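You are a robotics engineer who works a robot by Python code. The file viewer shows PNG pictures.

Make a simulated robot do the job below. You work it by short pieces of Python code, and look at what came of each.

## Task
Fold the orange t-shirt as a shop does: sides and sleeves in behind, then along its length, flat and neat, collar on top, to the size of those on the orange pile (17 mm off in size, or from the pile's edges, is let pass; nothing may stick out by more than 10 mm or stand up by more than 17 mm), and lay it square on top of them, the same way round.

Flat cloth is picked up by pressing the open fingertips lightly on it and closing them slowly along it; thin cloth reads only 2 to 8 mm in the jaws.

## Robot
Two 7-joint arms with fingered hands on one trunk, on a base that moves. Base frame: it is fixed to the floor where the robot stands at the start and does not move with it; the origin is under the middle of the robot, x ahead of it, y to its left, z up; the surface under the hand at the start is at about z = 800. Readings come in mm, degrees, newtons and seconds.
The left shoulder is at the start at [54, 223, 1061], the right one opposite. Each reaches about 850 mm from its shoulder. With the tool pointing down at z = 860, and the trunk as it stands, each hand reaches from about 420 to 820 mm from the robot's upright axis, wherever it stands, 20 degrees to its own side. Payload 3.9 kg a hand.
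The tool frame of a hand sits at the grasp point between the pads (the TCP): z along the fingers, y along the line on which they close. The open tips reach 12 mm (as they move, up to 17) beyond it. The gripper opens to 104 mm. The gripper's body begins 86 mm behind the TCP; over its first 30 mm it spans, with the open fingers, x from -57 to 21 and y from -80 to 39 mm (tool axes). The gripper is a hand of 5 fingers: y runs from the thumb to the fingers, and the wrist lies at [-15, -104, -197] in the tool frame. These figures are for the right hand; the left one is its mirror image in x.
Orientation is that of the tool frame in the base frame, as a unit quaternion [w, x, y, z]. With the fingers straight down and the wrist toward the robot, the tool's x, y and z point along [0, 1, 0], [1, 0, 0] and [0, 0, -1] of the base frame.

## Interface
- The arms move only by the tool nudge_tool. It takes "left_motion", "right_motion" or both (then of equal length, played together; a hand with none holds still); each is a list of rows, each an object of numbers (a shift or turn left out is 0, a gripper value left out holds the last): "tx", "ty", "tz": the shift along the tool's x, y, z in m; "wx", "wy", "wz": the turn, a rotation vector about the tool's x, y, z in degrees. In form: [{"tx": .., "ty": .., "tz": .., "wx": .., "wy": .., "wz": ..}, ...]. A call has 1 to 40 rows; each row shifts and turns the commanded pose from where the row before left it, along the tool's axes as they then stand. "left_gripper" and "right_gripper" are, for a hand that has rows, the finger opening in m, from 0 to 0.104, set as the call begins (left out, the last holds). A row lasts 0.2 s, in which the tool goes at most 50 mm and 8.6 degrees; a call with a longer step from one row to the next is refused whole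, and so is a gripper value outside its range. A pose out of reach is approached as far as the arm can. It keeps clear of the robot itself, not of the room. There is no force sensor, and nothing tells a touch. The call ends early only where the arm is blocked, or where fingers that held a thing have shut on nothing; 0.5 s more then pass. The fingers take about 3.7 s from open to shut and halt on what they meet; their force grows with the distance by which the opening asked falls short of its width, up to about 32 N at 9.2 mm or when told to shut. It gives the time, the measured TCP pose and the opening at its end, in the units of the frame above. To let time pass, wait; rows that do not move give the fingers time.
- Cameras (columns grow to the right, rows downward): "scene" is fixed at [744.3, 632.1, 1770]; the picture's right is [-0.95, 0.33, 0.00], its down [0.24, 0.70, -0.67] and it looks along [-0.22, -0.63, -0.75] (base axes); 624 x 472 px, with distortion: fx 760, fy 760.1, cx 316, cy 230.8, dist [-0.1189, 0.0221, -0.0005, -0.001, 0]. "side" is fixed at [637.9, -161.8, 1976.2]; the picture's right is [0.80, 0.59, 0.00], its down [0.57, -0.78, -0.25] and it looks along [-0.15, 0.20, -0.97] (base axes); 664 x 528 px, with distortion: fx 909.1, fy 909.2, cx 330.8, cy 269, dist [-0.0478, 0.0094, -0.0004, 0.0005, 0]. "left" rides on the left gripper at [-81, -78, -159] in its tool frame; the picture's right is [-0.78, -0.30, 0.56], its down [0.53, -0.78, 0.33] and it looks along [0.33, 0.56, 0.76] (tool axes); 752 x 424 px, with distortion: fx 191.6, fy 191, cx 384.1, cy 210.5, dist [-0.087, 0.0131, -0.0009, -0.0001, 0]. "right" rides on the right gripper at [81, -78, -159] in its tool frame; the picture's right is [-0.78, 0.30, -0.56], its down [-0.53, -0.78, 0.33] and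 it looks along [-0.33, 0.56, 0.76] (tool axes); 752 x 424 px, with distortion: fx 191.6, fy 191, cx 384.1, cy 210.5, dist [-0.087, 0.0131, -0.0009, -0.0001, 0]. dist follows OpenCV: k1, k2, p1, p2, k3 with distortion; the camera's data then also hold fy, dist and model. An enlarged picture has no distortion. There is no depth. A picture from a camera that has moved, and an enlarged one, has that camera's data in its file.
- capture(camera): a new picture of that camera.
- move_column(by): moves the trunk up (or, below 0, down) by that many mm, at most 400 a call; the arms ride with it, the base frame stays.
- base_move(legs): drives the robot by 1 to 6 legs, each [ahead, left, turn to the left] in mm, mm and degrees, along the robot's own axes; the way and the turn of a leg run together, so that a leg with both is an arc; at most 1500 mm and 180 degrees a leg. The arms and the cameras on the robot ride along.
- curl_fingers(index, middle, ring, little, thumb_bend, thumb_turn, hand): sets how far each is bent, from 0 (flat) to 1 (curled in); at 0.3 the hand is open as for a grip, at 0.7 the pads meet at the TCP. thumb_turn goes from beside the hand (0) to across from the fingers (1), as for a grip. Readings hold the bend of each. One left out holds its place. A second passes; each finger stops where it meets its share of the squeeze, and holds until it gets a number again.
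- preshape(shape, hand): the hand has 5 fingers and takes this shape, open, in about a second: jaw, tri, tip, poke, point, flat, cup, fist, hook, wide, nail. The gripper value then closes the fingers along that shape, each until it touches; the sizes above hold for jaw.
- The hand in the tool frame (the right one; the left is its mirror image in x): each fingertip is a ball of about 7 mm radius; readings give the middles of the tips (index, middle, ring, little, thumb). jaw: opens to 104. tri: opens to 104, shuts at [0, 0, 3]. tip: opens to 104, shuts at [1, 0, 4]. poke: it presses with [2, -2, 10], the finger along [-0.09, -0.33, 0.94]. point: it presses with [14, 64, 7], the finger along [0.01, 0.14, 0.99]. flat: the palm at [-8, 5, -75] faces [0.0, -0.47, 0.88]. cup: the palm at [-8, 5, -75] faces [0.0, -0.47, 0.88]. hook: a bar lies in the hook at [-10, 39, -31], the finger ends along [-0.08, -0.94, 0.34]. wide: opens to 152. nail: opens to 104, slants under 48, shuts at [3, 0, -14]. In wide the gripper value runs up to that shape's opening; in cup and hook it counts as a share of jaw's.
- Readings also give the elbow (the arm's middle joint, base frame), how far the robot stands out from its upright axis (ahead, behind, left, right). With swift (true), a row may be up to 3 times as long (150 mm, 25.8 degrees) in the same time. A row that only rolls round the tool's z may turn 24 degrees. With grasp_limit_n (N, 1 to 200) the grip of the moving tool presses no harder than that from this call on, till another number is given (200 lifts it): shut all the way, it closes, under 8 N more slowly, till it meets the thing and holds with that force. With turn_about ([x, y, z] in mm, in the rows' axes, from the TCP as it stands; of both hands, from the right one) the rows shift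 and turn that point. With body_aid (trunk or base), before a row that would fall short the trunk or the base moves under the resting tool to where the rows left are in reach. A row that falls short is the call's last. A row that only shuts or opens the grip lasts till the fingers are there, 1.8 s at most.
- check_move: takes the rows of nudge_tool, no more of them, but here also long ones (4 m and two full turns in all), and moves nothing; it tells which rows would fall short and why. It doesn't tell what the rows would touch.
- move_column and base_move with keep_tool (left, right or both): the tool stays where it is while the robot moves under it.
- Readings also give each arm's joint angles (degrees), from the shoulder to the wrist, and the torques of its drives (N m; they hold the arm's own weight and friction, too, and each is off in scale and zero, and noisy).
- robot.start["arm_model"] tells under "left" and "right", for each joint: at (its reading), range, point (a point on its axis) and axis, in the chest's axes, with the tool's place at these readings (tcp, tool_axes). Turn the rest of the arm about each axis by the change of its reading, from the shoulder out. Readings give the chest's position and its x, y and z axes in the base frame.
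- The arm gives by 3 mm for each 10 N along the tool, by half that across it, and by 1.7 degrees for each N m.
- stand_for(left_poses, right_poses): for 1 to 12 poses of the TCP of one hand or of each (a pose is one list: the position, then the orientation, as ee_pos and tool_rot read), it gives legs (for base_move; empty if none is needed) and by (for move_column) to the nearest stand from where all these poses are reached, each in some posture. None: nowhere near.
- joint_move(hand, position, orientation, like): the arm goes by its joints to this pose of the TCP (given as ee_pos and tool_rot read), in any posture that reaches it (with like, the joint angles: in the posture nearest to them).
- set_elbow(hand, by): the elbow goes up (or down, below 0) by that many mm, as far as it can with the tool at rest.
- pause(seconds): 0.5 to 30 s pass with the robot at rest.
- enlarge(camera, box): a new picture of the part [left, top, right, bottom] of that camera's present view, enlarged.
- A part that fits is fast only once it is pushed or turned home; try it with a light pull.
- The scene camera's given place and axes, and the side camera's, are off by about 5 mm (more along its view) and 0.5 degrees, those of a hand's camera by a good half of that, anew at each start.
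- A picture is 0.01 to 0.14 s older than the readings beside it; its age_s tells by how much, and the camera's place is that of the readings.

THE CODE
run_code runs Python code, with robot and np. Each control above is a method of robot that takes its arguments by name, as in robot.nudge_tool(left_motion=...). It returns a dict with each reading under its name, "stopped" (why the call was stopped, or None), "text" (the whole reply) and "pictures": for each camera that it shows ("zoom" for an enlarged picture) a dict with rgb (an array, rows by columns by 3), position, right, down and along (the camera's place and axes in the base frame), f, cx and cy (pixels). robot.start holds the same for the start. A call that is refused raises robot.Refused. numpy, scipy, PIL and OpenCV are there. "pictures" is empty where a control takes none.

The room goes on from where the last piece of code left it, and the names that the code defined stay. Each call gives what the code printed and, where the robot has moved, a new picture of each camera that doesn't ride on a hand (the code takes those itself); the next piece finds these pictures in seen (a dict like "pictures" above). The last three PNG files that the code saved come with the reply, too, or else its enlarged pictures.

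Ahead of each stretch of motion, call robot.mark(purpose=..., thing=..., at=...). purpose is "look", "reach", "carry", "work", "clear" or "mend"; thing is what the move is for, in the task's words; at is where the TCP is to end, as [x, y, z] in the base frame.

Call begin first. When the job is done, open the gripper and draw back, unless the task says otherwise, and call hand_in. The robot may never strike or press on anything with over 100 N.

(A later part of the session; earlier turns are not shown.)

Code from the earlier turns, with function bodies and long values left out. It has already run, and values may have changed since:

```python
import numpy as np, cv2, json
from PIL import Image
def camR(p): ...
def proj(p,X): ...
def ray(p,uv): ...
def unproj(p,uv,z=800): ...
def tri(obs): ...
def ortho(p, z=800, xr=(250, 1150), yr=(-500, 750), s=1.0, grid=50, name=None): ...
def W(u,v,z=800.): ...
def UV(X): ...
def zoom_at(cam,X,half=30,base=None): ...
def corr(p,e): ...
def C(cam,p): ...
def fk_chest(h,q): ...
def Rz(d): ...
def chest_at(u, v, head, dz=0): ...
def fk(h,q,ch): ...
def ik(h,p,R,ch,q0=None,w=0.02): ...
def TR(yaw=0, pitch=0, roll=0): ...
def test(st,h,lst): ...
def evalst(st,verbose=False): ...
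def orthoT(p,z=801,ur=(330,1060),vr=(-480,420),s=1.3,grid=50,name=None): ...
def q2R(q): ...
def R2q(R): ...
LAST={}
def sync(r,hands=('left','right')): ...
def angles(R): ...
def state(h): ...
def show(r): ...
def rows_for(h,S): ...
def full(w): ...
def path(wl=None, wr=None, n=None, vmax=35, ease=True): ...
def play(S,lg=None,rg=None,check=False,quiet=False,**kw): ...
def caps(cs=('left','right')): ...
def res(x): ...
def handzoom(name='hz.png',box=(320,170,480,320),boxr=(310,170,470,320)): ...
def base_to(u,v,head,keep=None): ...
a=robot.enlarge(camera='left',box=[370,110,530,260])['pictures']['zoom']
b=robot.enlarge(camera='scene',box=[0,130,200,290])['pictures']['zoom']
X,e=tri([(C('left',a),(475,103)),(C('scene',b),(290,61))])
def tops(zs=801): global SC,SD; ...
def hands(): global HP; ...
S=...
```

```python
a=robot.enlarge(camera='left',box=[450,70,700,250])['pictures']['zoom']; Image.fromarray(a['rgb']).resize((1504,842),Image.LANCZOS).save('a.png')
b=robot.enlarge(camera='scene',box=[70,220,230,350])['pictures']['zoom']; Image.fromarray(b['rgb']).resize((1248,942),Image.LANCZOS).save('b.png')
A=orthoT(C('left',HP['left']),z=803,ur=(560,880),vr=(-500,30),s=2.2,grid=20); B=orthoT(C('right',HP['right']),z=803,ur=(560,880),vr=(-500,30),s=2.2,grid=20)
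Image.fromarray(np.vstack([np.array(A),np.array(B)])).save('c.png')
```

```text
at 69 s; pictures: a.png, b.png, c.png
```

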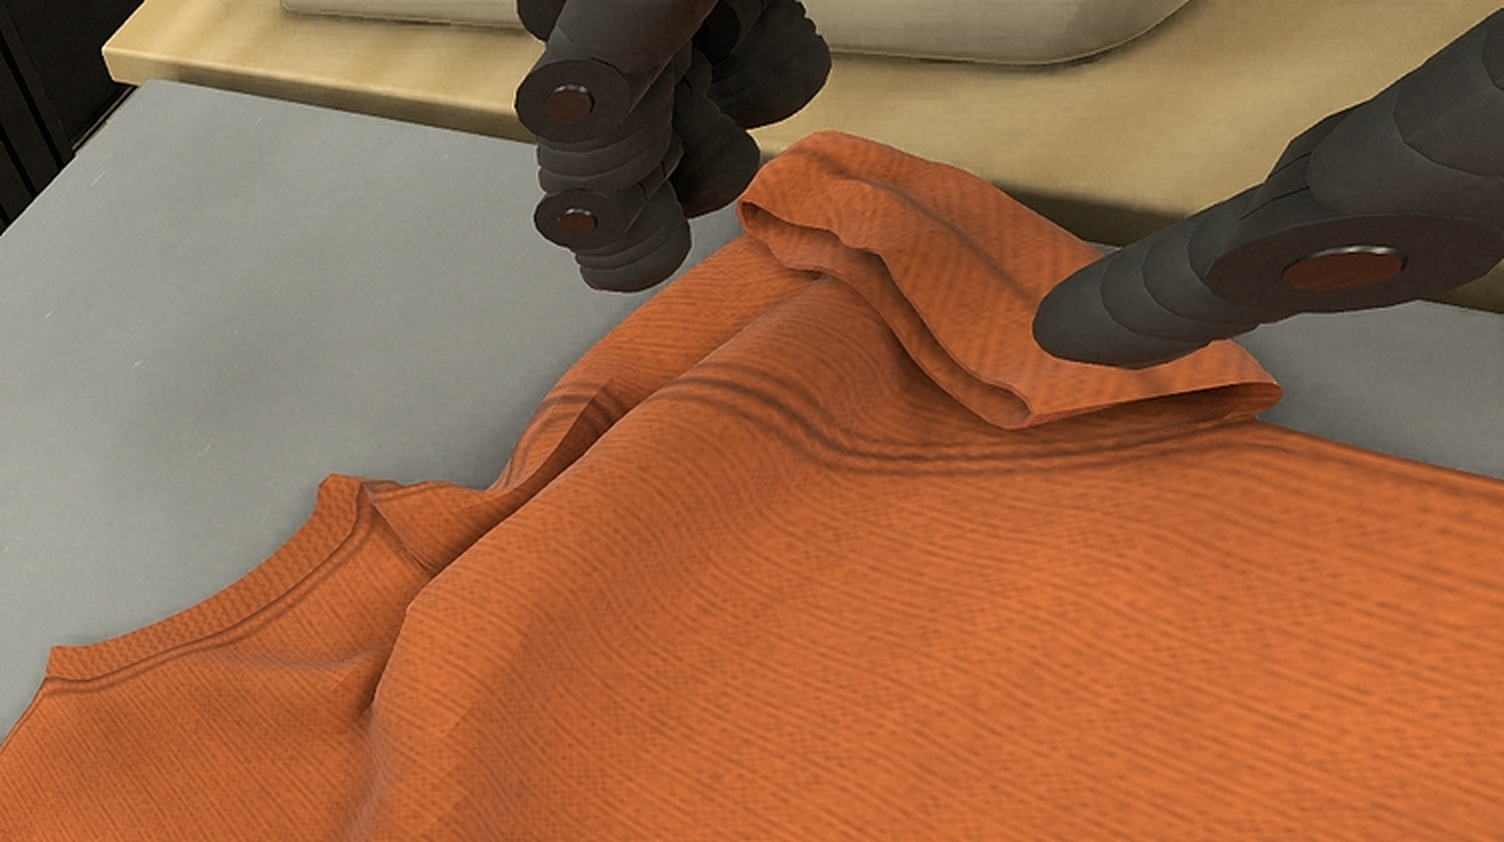

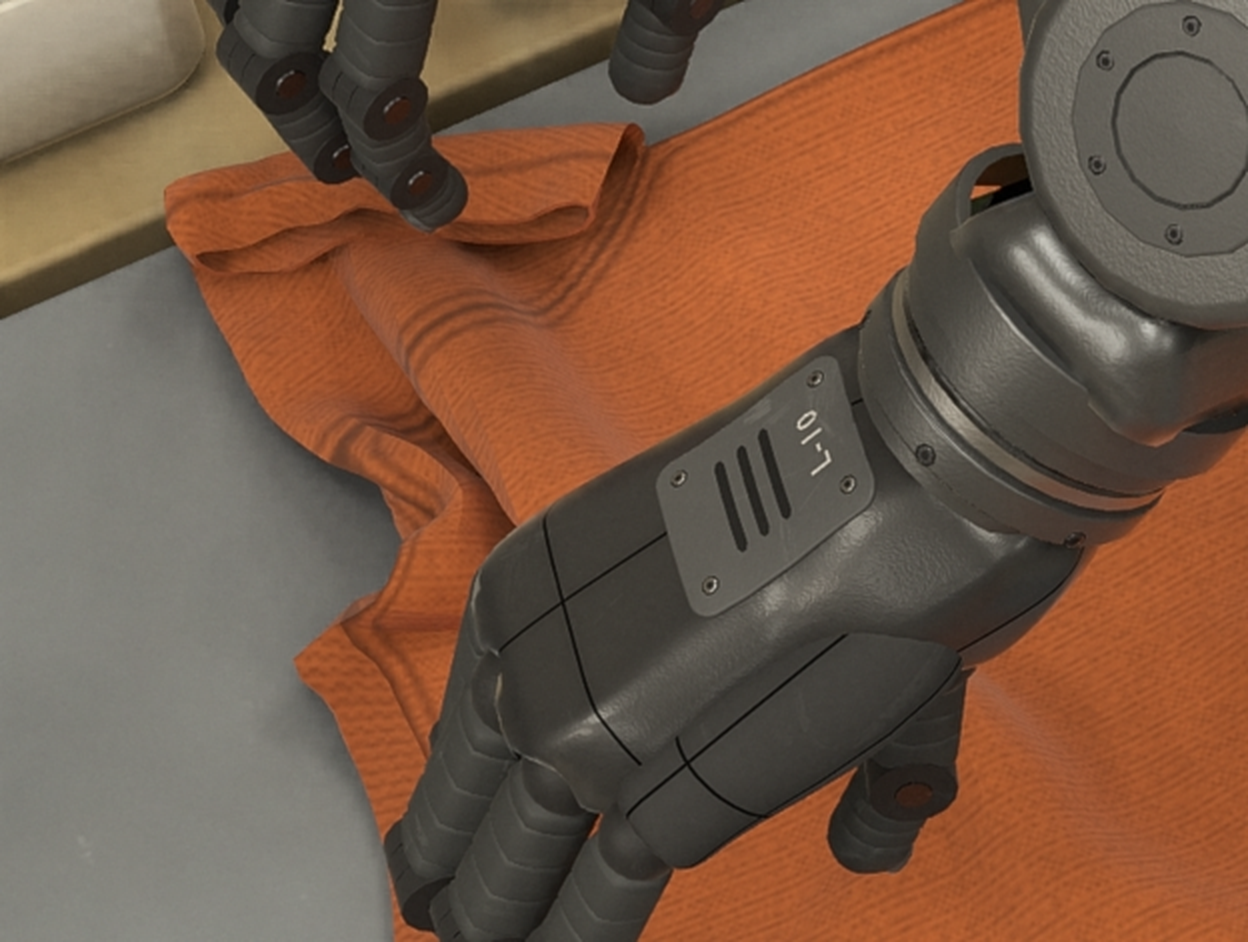

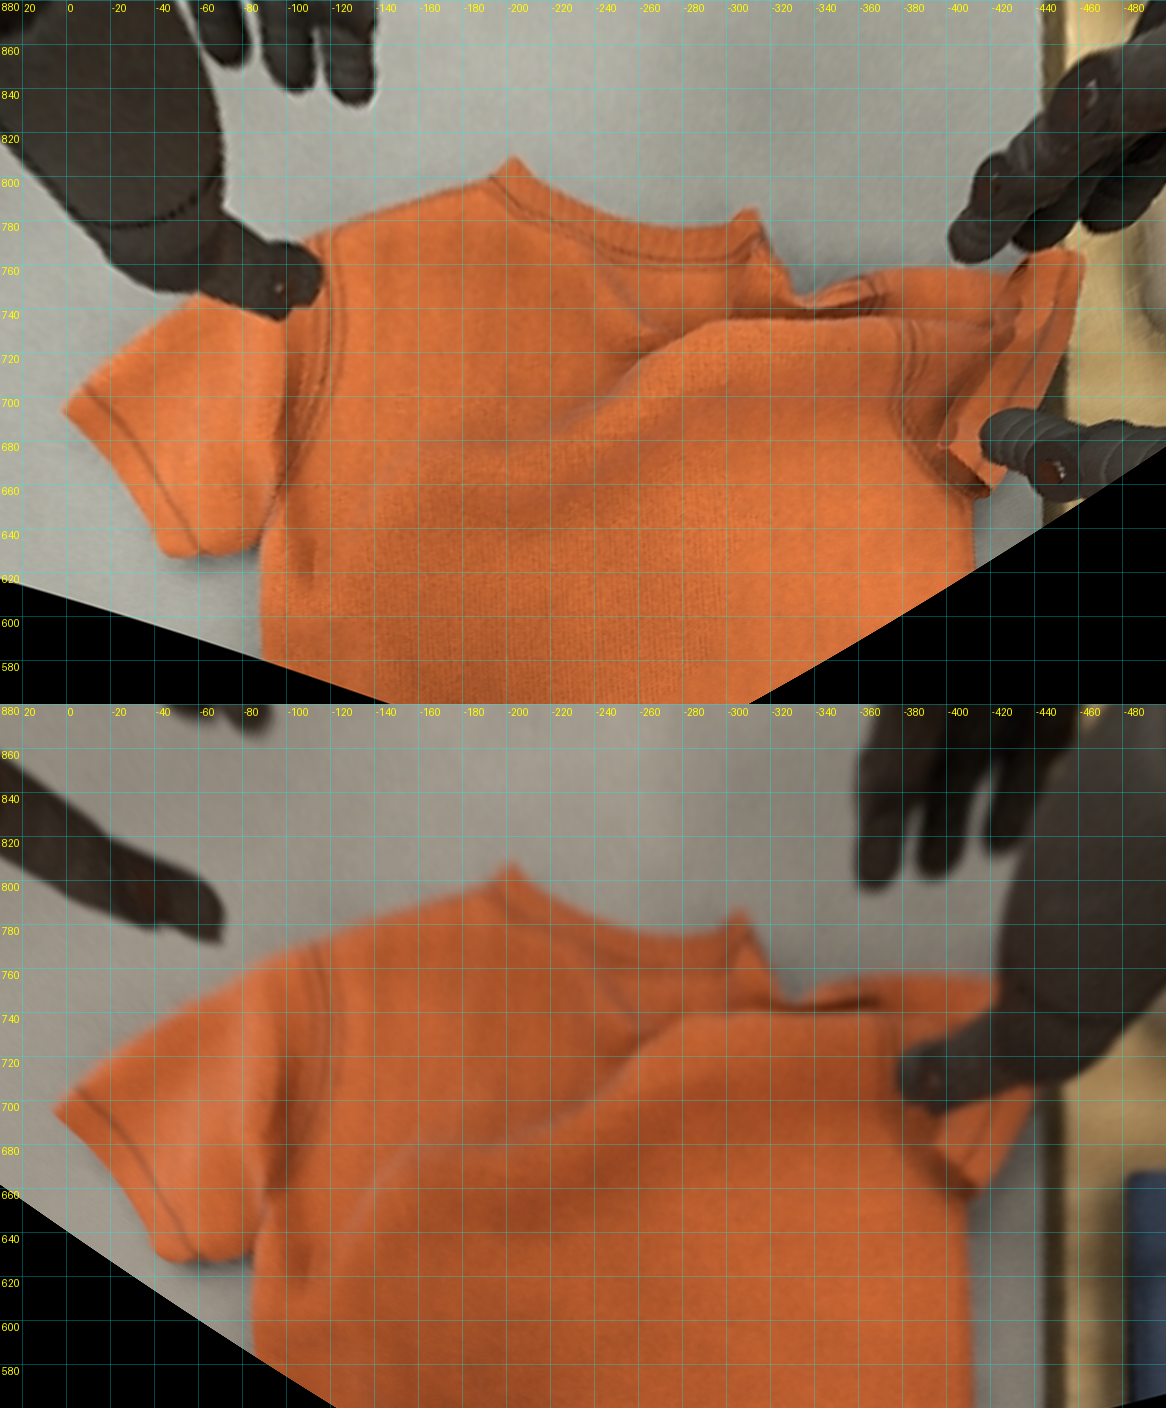

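```python
sync(LAST['r'])
robot.mark(purpose='mend',thing='orange t-shirt, pleat at the shoulders',at=W(812,-386,811).round().tolist())
S=path([(775,-162,850,-12,3),(781,-165,822,-12,3)],[(742,-378,855,5,2),(750,-386,828,5,2)],n=9)
r=play(S,lg=4,rg=4)
_=handzoom()
```

```text
t 71.0 stopped None
left uv [ 780.5 -165.2  822.2] ang [-12.    3.    0.2] dcmd [-0.5 -0.2  0.2] w 4.3
   q [ 92.   35.4 -86.9  80.7  53.3 -61.1  53. ] tq [16.67, -0.33, 6.87, 1.74, -0.63, 0.54, 0.17] elb [ 483.7  113.5 1028. ]
   tips [[-5.7, 5.5, 3.2], [11.2, 6.9, 3.3], [27.9, 9.5, 0.1], [43.5, 11.9, -12.1], [-0.7, -4.1, 0.9]] bend [0.71, 0.7, 0.69, 0.68, 0.73, 1.0]
right uv [ 749.6 -385.9  828.6] ang [ 5.3  1.9 -0.2] dcmd [-0.4  0.1  0.6] w 3.0
   q [ 104.9   16.4 -108.    67.4 -106.3   46.5 -133.7] tq [12.1, 0.15, 6.12, -2.01, -0.52, -0.53, -0.01] elb [ 390.9 -575.5 1087. ]
   tips [[6.1, 7.8, 3.8], [-11.4, 9.1, 3.5], [-28.3, 9.4, 0.5], [-42.1, 11.4, -11.4], [0.0, -10.2, 2.7]] bend [0.68, 0.69, 0.69, 0.68, 0.69, 1.0]
at 71 s; pictures: scene, side, hz.png
```

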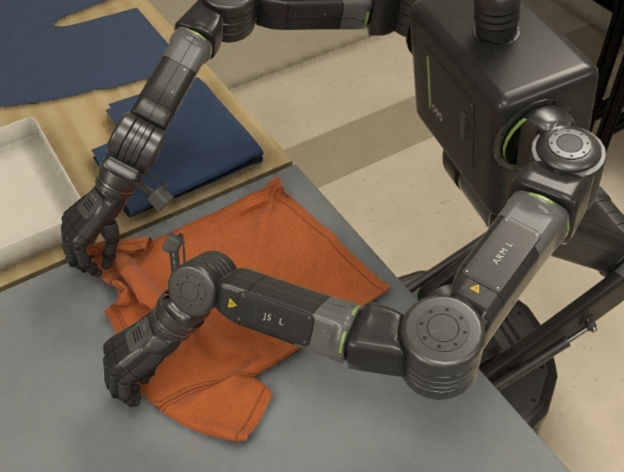

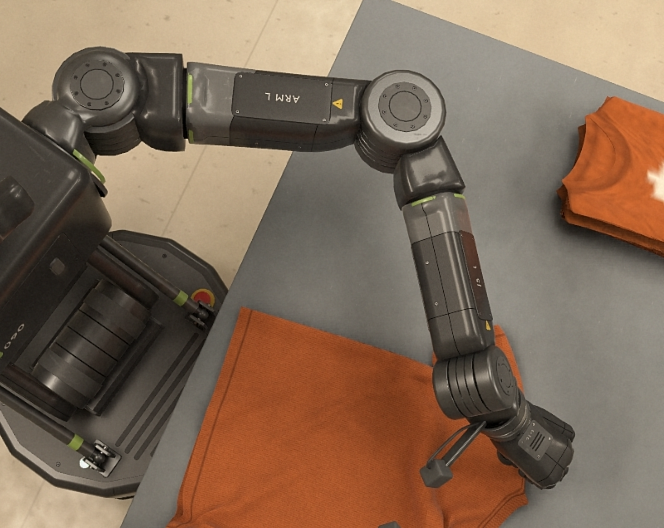

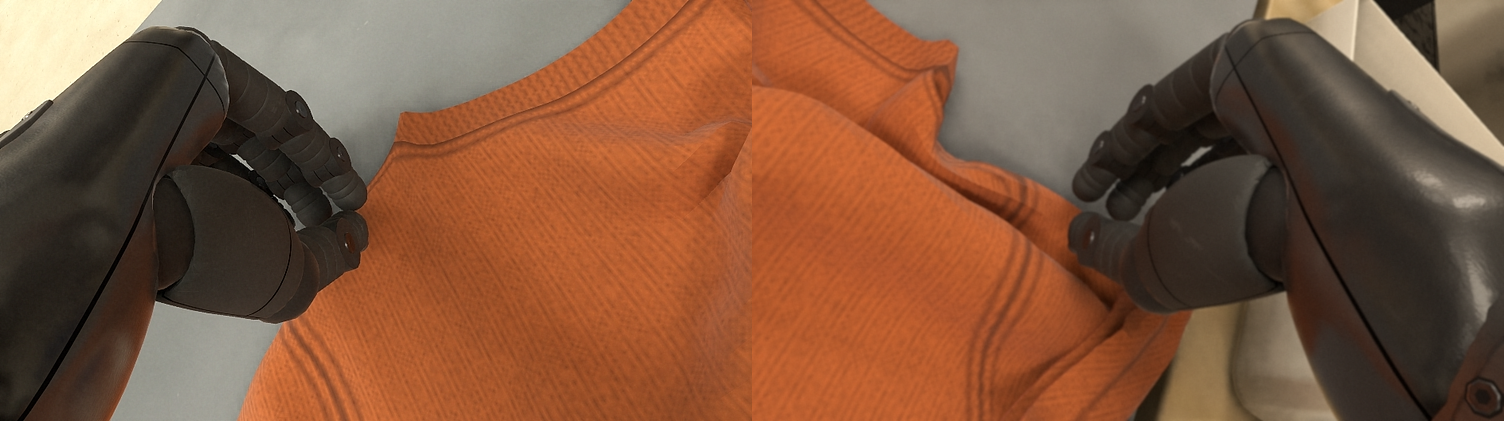

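```python
S1=path([(775,-166,809.5,-12,3)],[(748,-386,810,5,4)],n=5)
r=play(S1)
S=path([(817,-156,809.5,-12,4)],[(812,-386,810,4,6)],n=10)
r=play(S,check=True)
if 'every row is in reach' in r['text']:
    r=play(S); tops(); hands()
```

```text
t 72.6 stopped None
left uv [ 774.8 -166.   812.9] ang [-11.9   3.2   0.2] dcmd [-0.2 -0.   3.4] w 3.3
   q [ 90.8  35.7 -87.1  81.7  51.9 -60.8  54.4] tq [14.64, -0.9, 5.09, 1.33, -0.2, 0.22, 0.11] elb [ 483.   114.7 1022. ]
   tips [[-5.0, 8.7, 4.8], [10.1, 9.1, 3.6], [27.9, 9.5, 0.1], [43.5, 11.9, -12.1], [0.1, -9.3, 2.6]] bend [0.68, 0.69, 0.69, 0.68, 0.69, 1.0]
right uv [ 747.6 -385.8  813.6] ang [ 5.2  3.9 -0.3] dcmd [-0.4  0.2  3.6] w 4.0
   q [ 103.6   17.1 -109.3   69.4 -111.2   43.9 -129.1] tq [9.63, -0.38, 4.36, -1.73, -0.31, -0.23, -0.18] elb [ 390.  -579.4 1080. ]
   tips [[6.1, 7.8, 3.8], [-11.4, 9.1, 3.5], [-28.3, 9.4, 0.5], [-42.1, 11.4, -11.4], [0.5, -8.3, 3.0]] bend [0.68, 0.69, 0.69, 0.68, 0.68, 1.0]
every row is in reach
left fingertips at the last pose, as now bent (base frame): [[840.0, 29.0, 807.0], [840.0, 46.0, 807.0], [840.0, 63.0, 811.0], [841.0, 78.0, 823.0], [822.0, 35.0, 806.0]]
right fingertips at the last pose, as now bent (base frame): [[885.0, -181.0, 807.0], [891.0, -197.0, 807.0], [896.0, -213.0, 812.0], [901.0, -227.0, 824.0], [870.0, -192.0, 807.0]]
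t 75.3 stopped None
left uv [ 816.2 -156.7  812.9] ang [-12.    3.9   0.1] dcmd [-0.8 -0.7  3.4] w 5.0
   q [ 90.5  32.3 -85.7  70.2  55.  -56.1  46.2] tq [14.92, 0.22, 4.97, 1.71, -0.4, 0.43, 0.12] elb [ 489.    96.9 1020. ]
   tips [[-5.0, 8.7, 4.8], [10.1, 9.1, 3.6], [27.9, 9.5, 0.1], [43.5, 11.9, -12.1], [0.7, -10.2, 3.0]] bend [0.68, 0.69, 0.69, 0.68, 0.68, 1.0]
right uv [ 811.8 -385.6  814.8] ang [4.4 5.9 0.1] dcmd [-0.2  0.4  4.8] w 1.7
   q [  98.7    6.6 -105.    44.5 -101.9   40.6 -146.5] tq [9.77, -0.25, 3.43, -1.29, -0.22, -0.37, -0.17] elb [ 410.5 -522.5 1054. ]
   tips [[6.9, 8.5, 3.8], [-11.4, 9.1, 3.5], [-28.2, 9.5, 0.7], [-42.1, 11.4, -11.4], [-0.5, -9.8, 2.2]] bend [0.68, 0.69, 0.69, 0.68, 0.7, 1.0]
at 75 s; pictures: scene, side, o1.png, h.png
```

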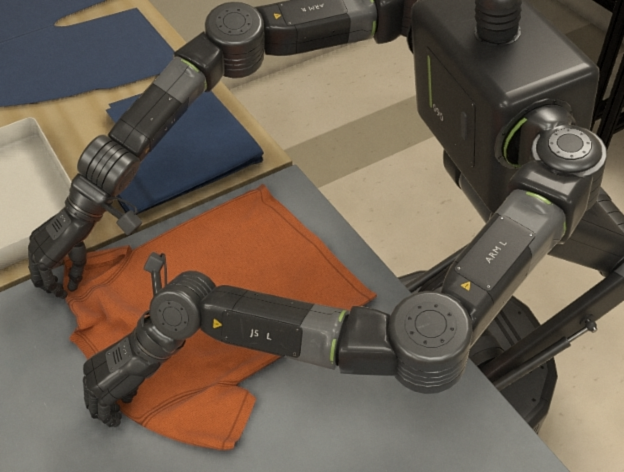

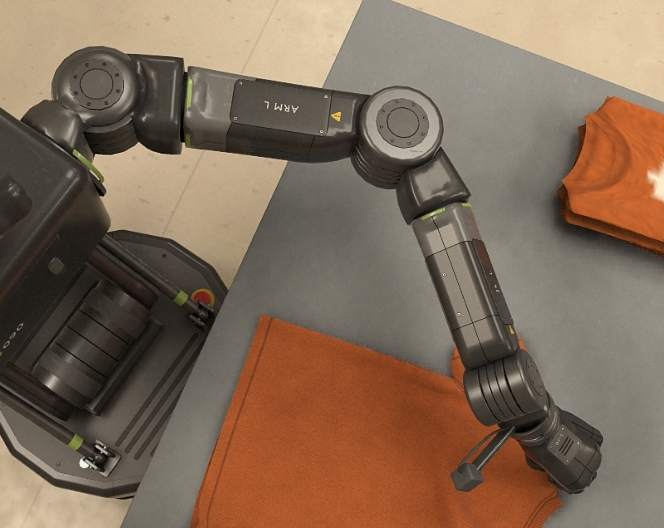

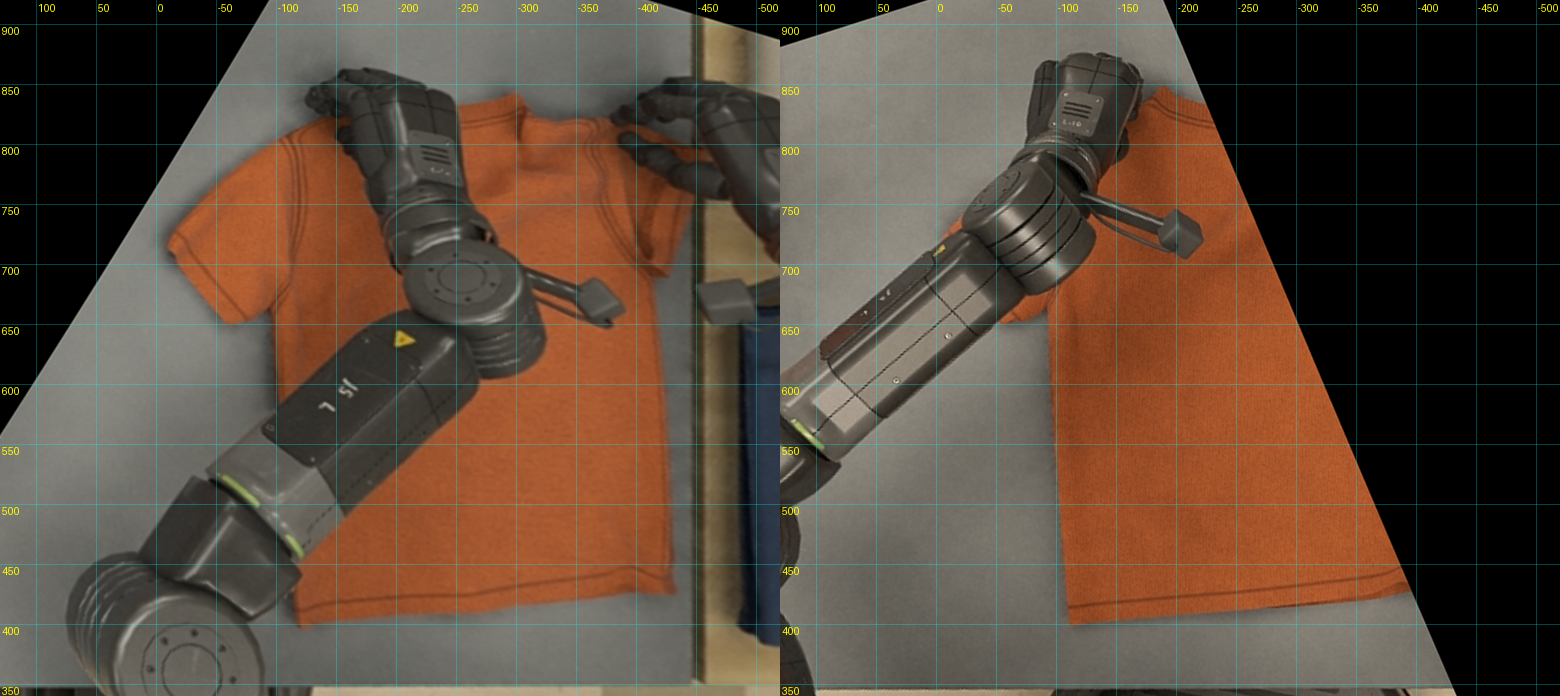

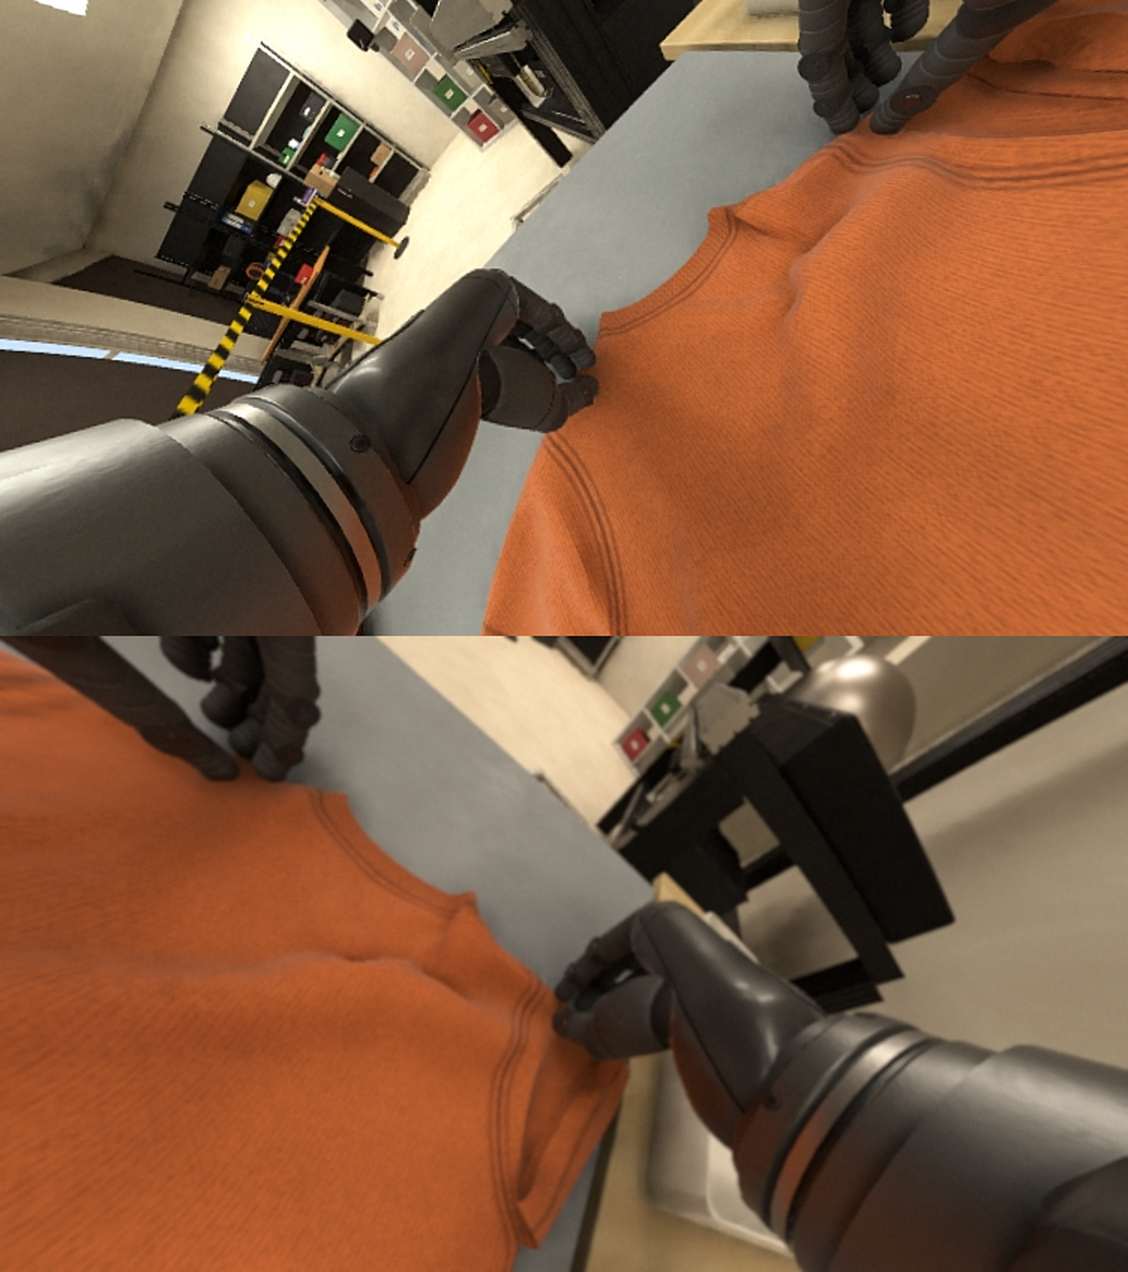

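```python
robot.mark(purpose='mend',thing='orange t-shirt, pleat at the shoulders',at=W(828,-136,811).round().tolist())
S=path([(828,-136,809.5,-12,4)],None,n=6)
r=play(S); tops(); HP=caps()
def handtop(ur=(560,920),vr=(-500,30),z=803,s=2.0,name='c.png'):
    A=orthoT(C('left',HP['left']),z=z,ur=ur,vr=vr,s=s,grid=20); B=orthoT(C('right',HP['right']),z=z,ur=ur,vr=vr,s=s,grid=20)
    Image.fromarray(np.vstack([np.array(A),np.array(B)])).save(name)
handtop()
```

```text
t 77.0 stopped None
left uv [ 827.4 -138.5  813.5] ang [-12.1   4.   -0.1] dcmd [-0.6 -2.5  4. ] w 2.6
   q [ 90.2  33.3 -84.8  67.7  56.9 -54.5  42.2] tq [14.14, 0.53, 4.25, 0.83, -0.51, 0.12, 0.05] elb [ 487.   101.5 1019. ]
   tips [[-5.0, 8.7, 4.8], [10.1, 9.1, 3.6], [27.9, 9.5, 0.1], [43.5, 11.9, -12.1], [0.7, -10.2, 3.0]] bend [0.68, 0.69, 0.69, 0.68, 0.69, 1.0]
right uv [ 811.8 -385.9  814.4] ang [4.4 6.  0.1] dcmd [-0.2  0.1  4.4] w 2.6
   q [  98.6    6.6 -105.    44.5 -101.9   40.6 -146.4] tq [10.64, -0.33, 3.44, -1.12, -0.14, -0.3, -0.1] elb [ 410.5 -522.5 1053. ]
   tips [[6.9, 8.5, 3.8], [-11.4, 9.1, 3.5], [-28.2, 9.5, 0.7], [-42.1, 11.4, -11.4], [0.1, -9.2, 3.4]] bend [0.68, 0.69, 0.69, 0.68, 0.69, 1.0]
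at 77 s; pictures: scene, side, o1.png, c.png
```

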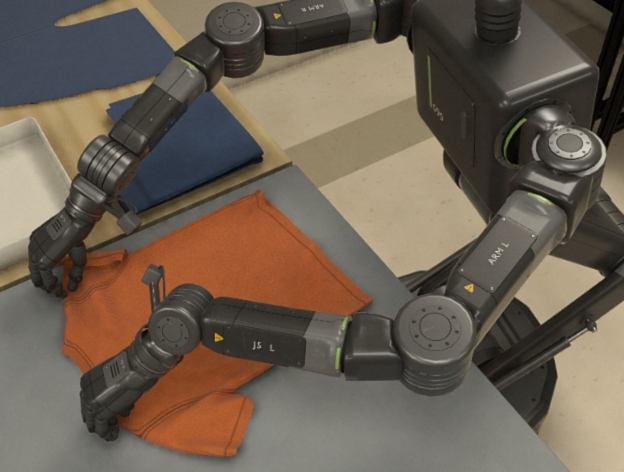

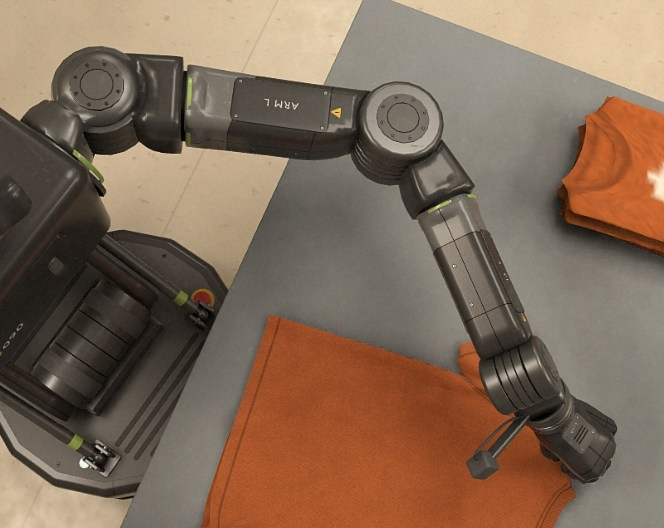

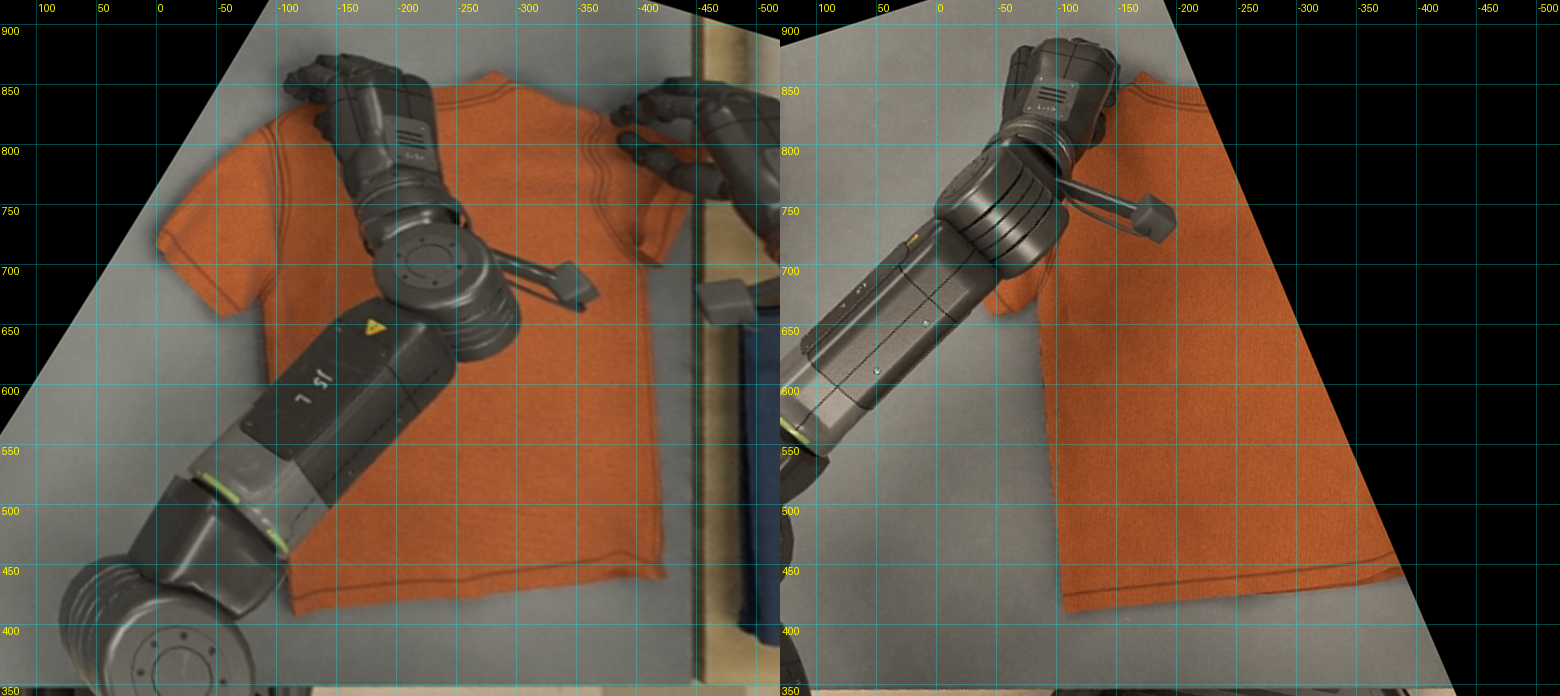

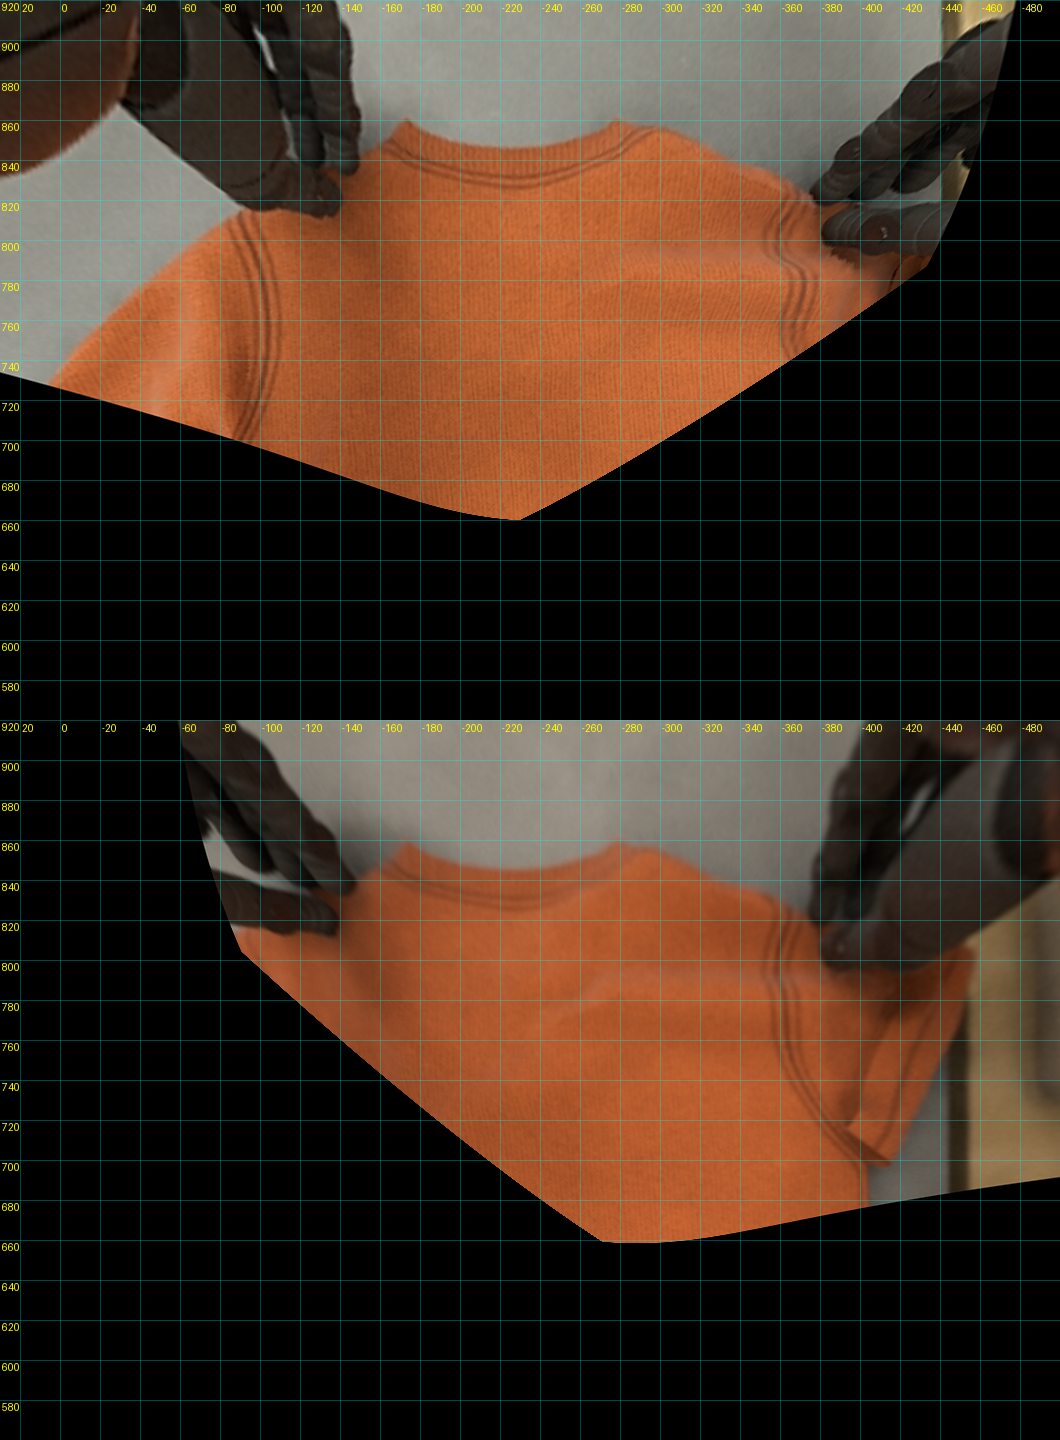

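```python
a=robot.enlarge(camera='left',box=[420,20,752,220])['pictures']['zoom']; Image.fromarray(a['rgb']).resize((1504,842),Image.LANCZOS).save('a.png')
b=robot.enlarge(camera='scene',box=[40,170,320,380])['pictures']['zoom']; Image.fromarray(b['rgb']).resize((1248,942),Image.LANCZOS).save('b.png')
```

```text
at 77 s; pictures: a.png, b.png
```

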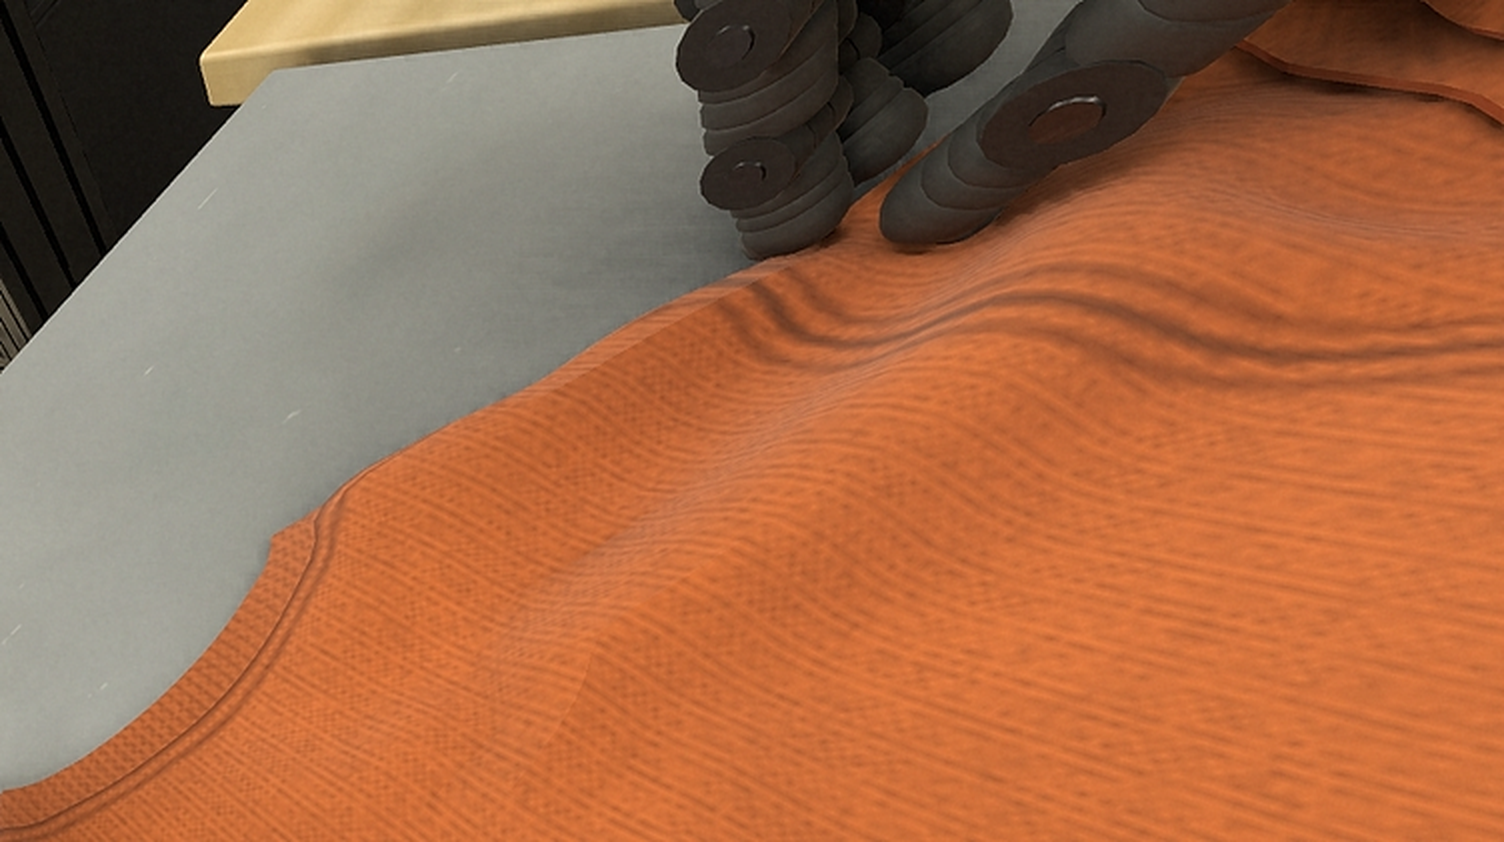

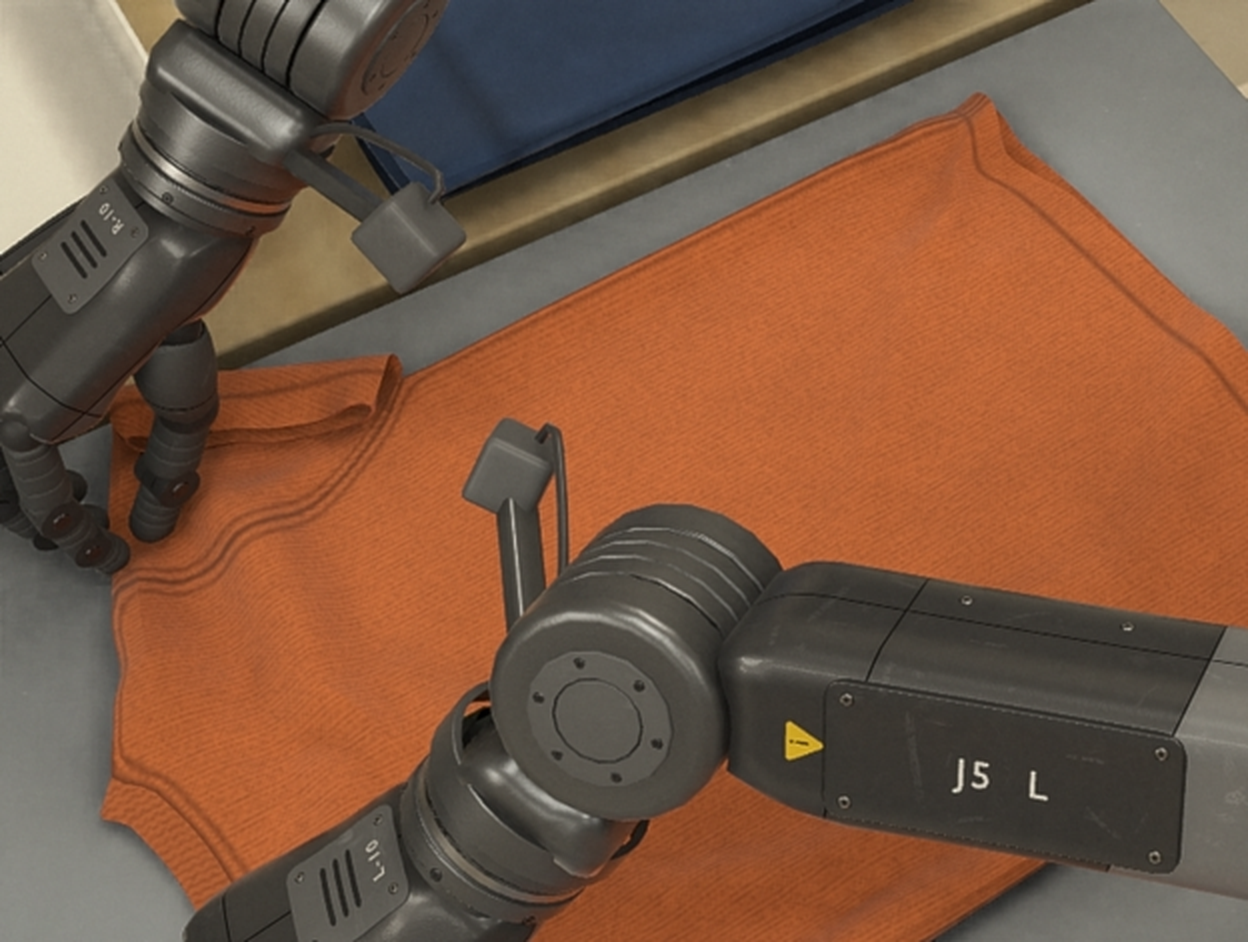

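```python
robot.mark(purpose='reach',thing='orange t-shirt, left sleeve and hem corner',at=W(716,-22,812).round().tolist())
Lw=[(826,-134,845,-14,4),(775,-70,880,-50,2),(718,-22,858,-85,0)]
Rw=[(808,-384,848,5,6),(600,-270,900,45,3),(430,-120,858,85,0)]
S=path(Lw,Rw,vmax=36)
r=play(S,check=True)
if 'every row is in reach' in r['text']:
    r=play(S,lg=25,rg=25); tops(); hands()
```

```text
right hand would fall short: row 17 (row 17: joint 7 at its end (1 is at the shoulder); short by 18.0 mm and 3.0 degrees; another posture of the arm reaches the last pose; with body_aid the robot looks for a place from which the rows are in reach)
left fingertips at the last pose, as now bent (base frame): [[701.0, 132.0, 855.0], [718.0, 137.0, 855.0], [734.0, 142.0, 859.0], [749.0, 144.0, 871.0], [701.0, 152.0, 856.0]]
right fingertips at the last pose, as now bent (base frame): [[438.0, -11.0, 853.0], [455.0, -9.0, 853.0], [472.0, -6.0, 857.0], [485.0, -1.0, 869.0], [447.0, -28.0, 854.0]]
at 77 s; pictures: scene, side
```

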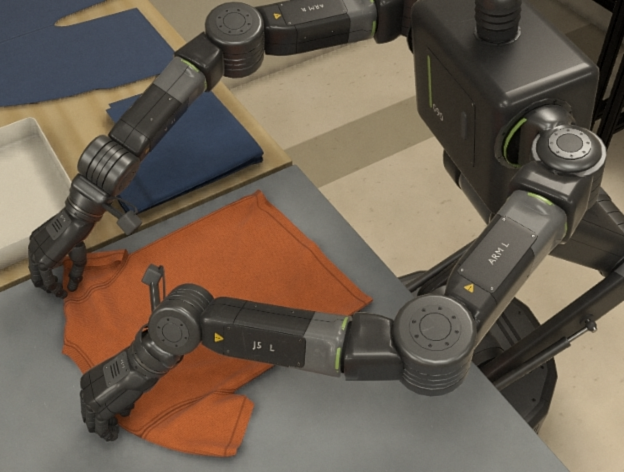

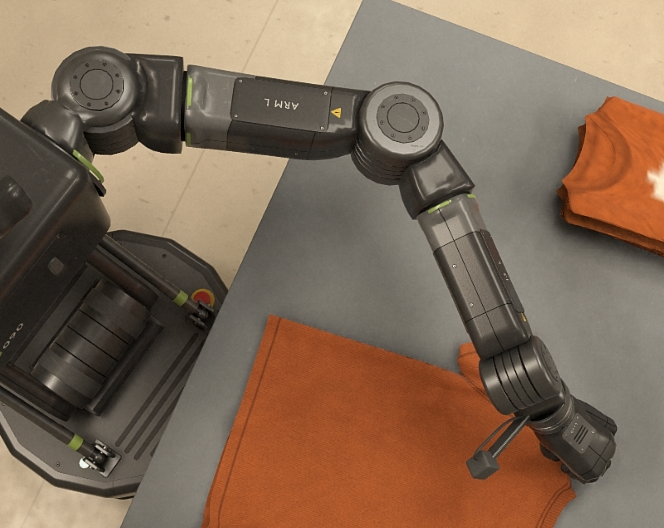

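```python
def chk(Lw,Rw,n=39):
    S=path(Lw,Rw,n=n,ease=False); a={h+'_motion':rows_for(h,S[h])[0] for h in S}
    t=robot.check_move(**a)['text']; t=t.split('left fingertips')[0].split('right fingertips')[0]; print(t.strip()[:700]); return 'every row is in reach' in t
for yr,yl in [(78,-85),(74,-85),(70,-80)]:
    Lw=[(826,-134,845,-14,4),(775,-70,880,-50,2),(718,-22,858,yl,0),(718,-22,812,yl,0),(718,60,830,yl,0),(718,-90,950,yl,0),(718,-260,830,yl,0)]
    Rw=[(808,-384,848,5,6),(600,-270,900,40,3),(430,-120,858,yr,0),(430,-120,812,yr,0),(410,-30,825,yr,0),(410,-90,870,yr,0),(410,-170,825,yr-5,0)]
    print(yr,yl); chk(Lw,Rw)
```

```text
78 -85
every row is in reach
74 -85
every row is in reach
70 -80
every row is in reach
at 77 s; pictures: scene, side
```

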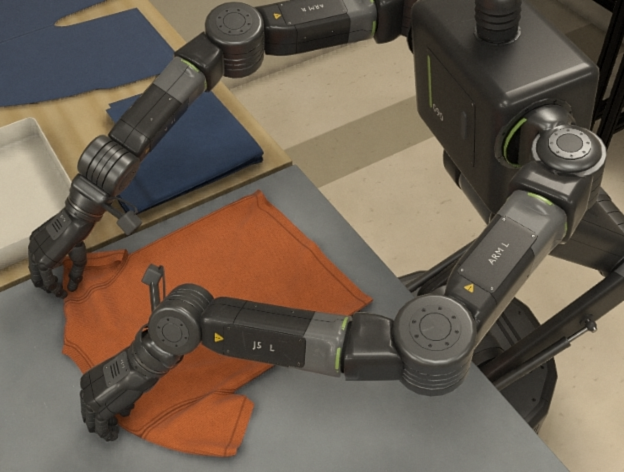

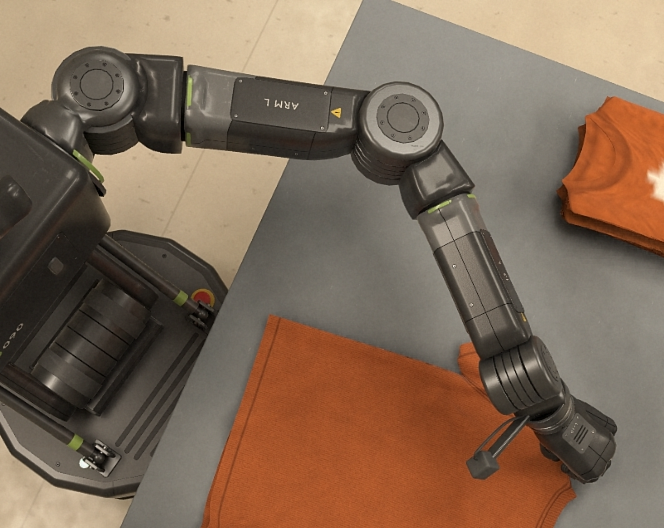

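```python
Lw=[(826,-134,845,-14,4),(775,-70,880,-50,2),(718,-20,850,-85,0)]
Rw=[(808,-384,848,5,6),(600,-270,900,40,3),(428,-120,850,76,0)]
S=path(Lw,Rw,vmax=36)
r=play(S,lg=25,rg=25); tops(); HP=caps()
A=orthoT(C('left',HP['left']),z=802,ur=(620,820),vr=(-160,60),s=3.3,grid=20); B=orthoT(C('right',HP['right']),z=802,ur=(350,550),vr=(-250,-30),s=3.3,grid=20)
Image.fromarray(np.hstack([np.array(A),np.array(B)])).save('c.png')
```

```text
t 81.1 stopped None
left uv [718.6 -19.6 851.2] ang [-85.3  -0.1   0. ] dcmd [0.6 0.4 1.2] w 25.7
   q [ 86.8  50.6 -70.1  65.8 111.  -78.3 -62.4] tq [14.6, 0.58, 6.46, 2.1, 0.57, 0.32, 0.14] elb [ 440.1  190.5 1021. ]
   tips [[-6.0, 19.3, 4.3], [10.7, 20.0, 4.7], [28.0, 20.0, 0.0], [42.4, 20.4, -11.9], [-0.3, -20.0, 2.0]] bend [0.6, 0.6, 0.6, 0.61, 0.6, 1.0]
right uv [ 426.8 -120.1  849.5] ang [76.2 -0.3 -0. ] dcmd [-1.2 -0.1 -0.5] w 25.1
   q [ 109.     6.5 -101.3  111.7  -98.6   42.3 -156.2] tq [8.25, 0.82, 6.91, -1.21, -0.3, -0.78, -0.07] elb [ 405.7 -521.4 1115. ]
   tips [[5.4, 18.3, 3.6], [-10.6, 19.4, 4.0], [-27.6, 20.0, 0.4], [-42.4, 21.3, -11.7], [-0.2, -21.1, 3.0]] bend [0.6, 0.6, 0.6, 0.61, 0.6, 1.0]
at 81 s; pictures: scene, side, o1.png, c.png
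```

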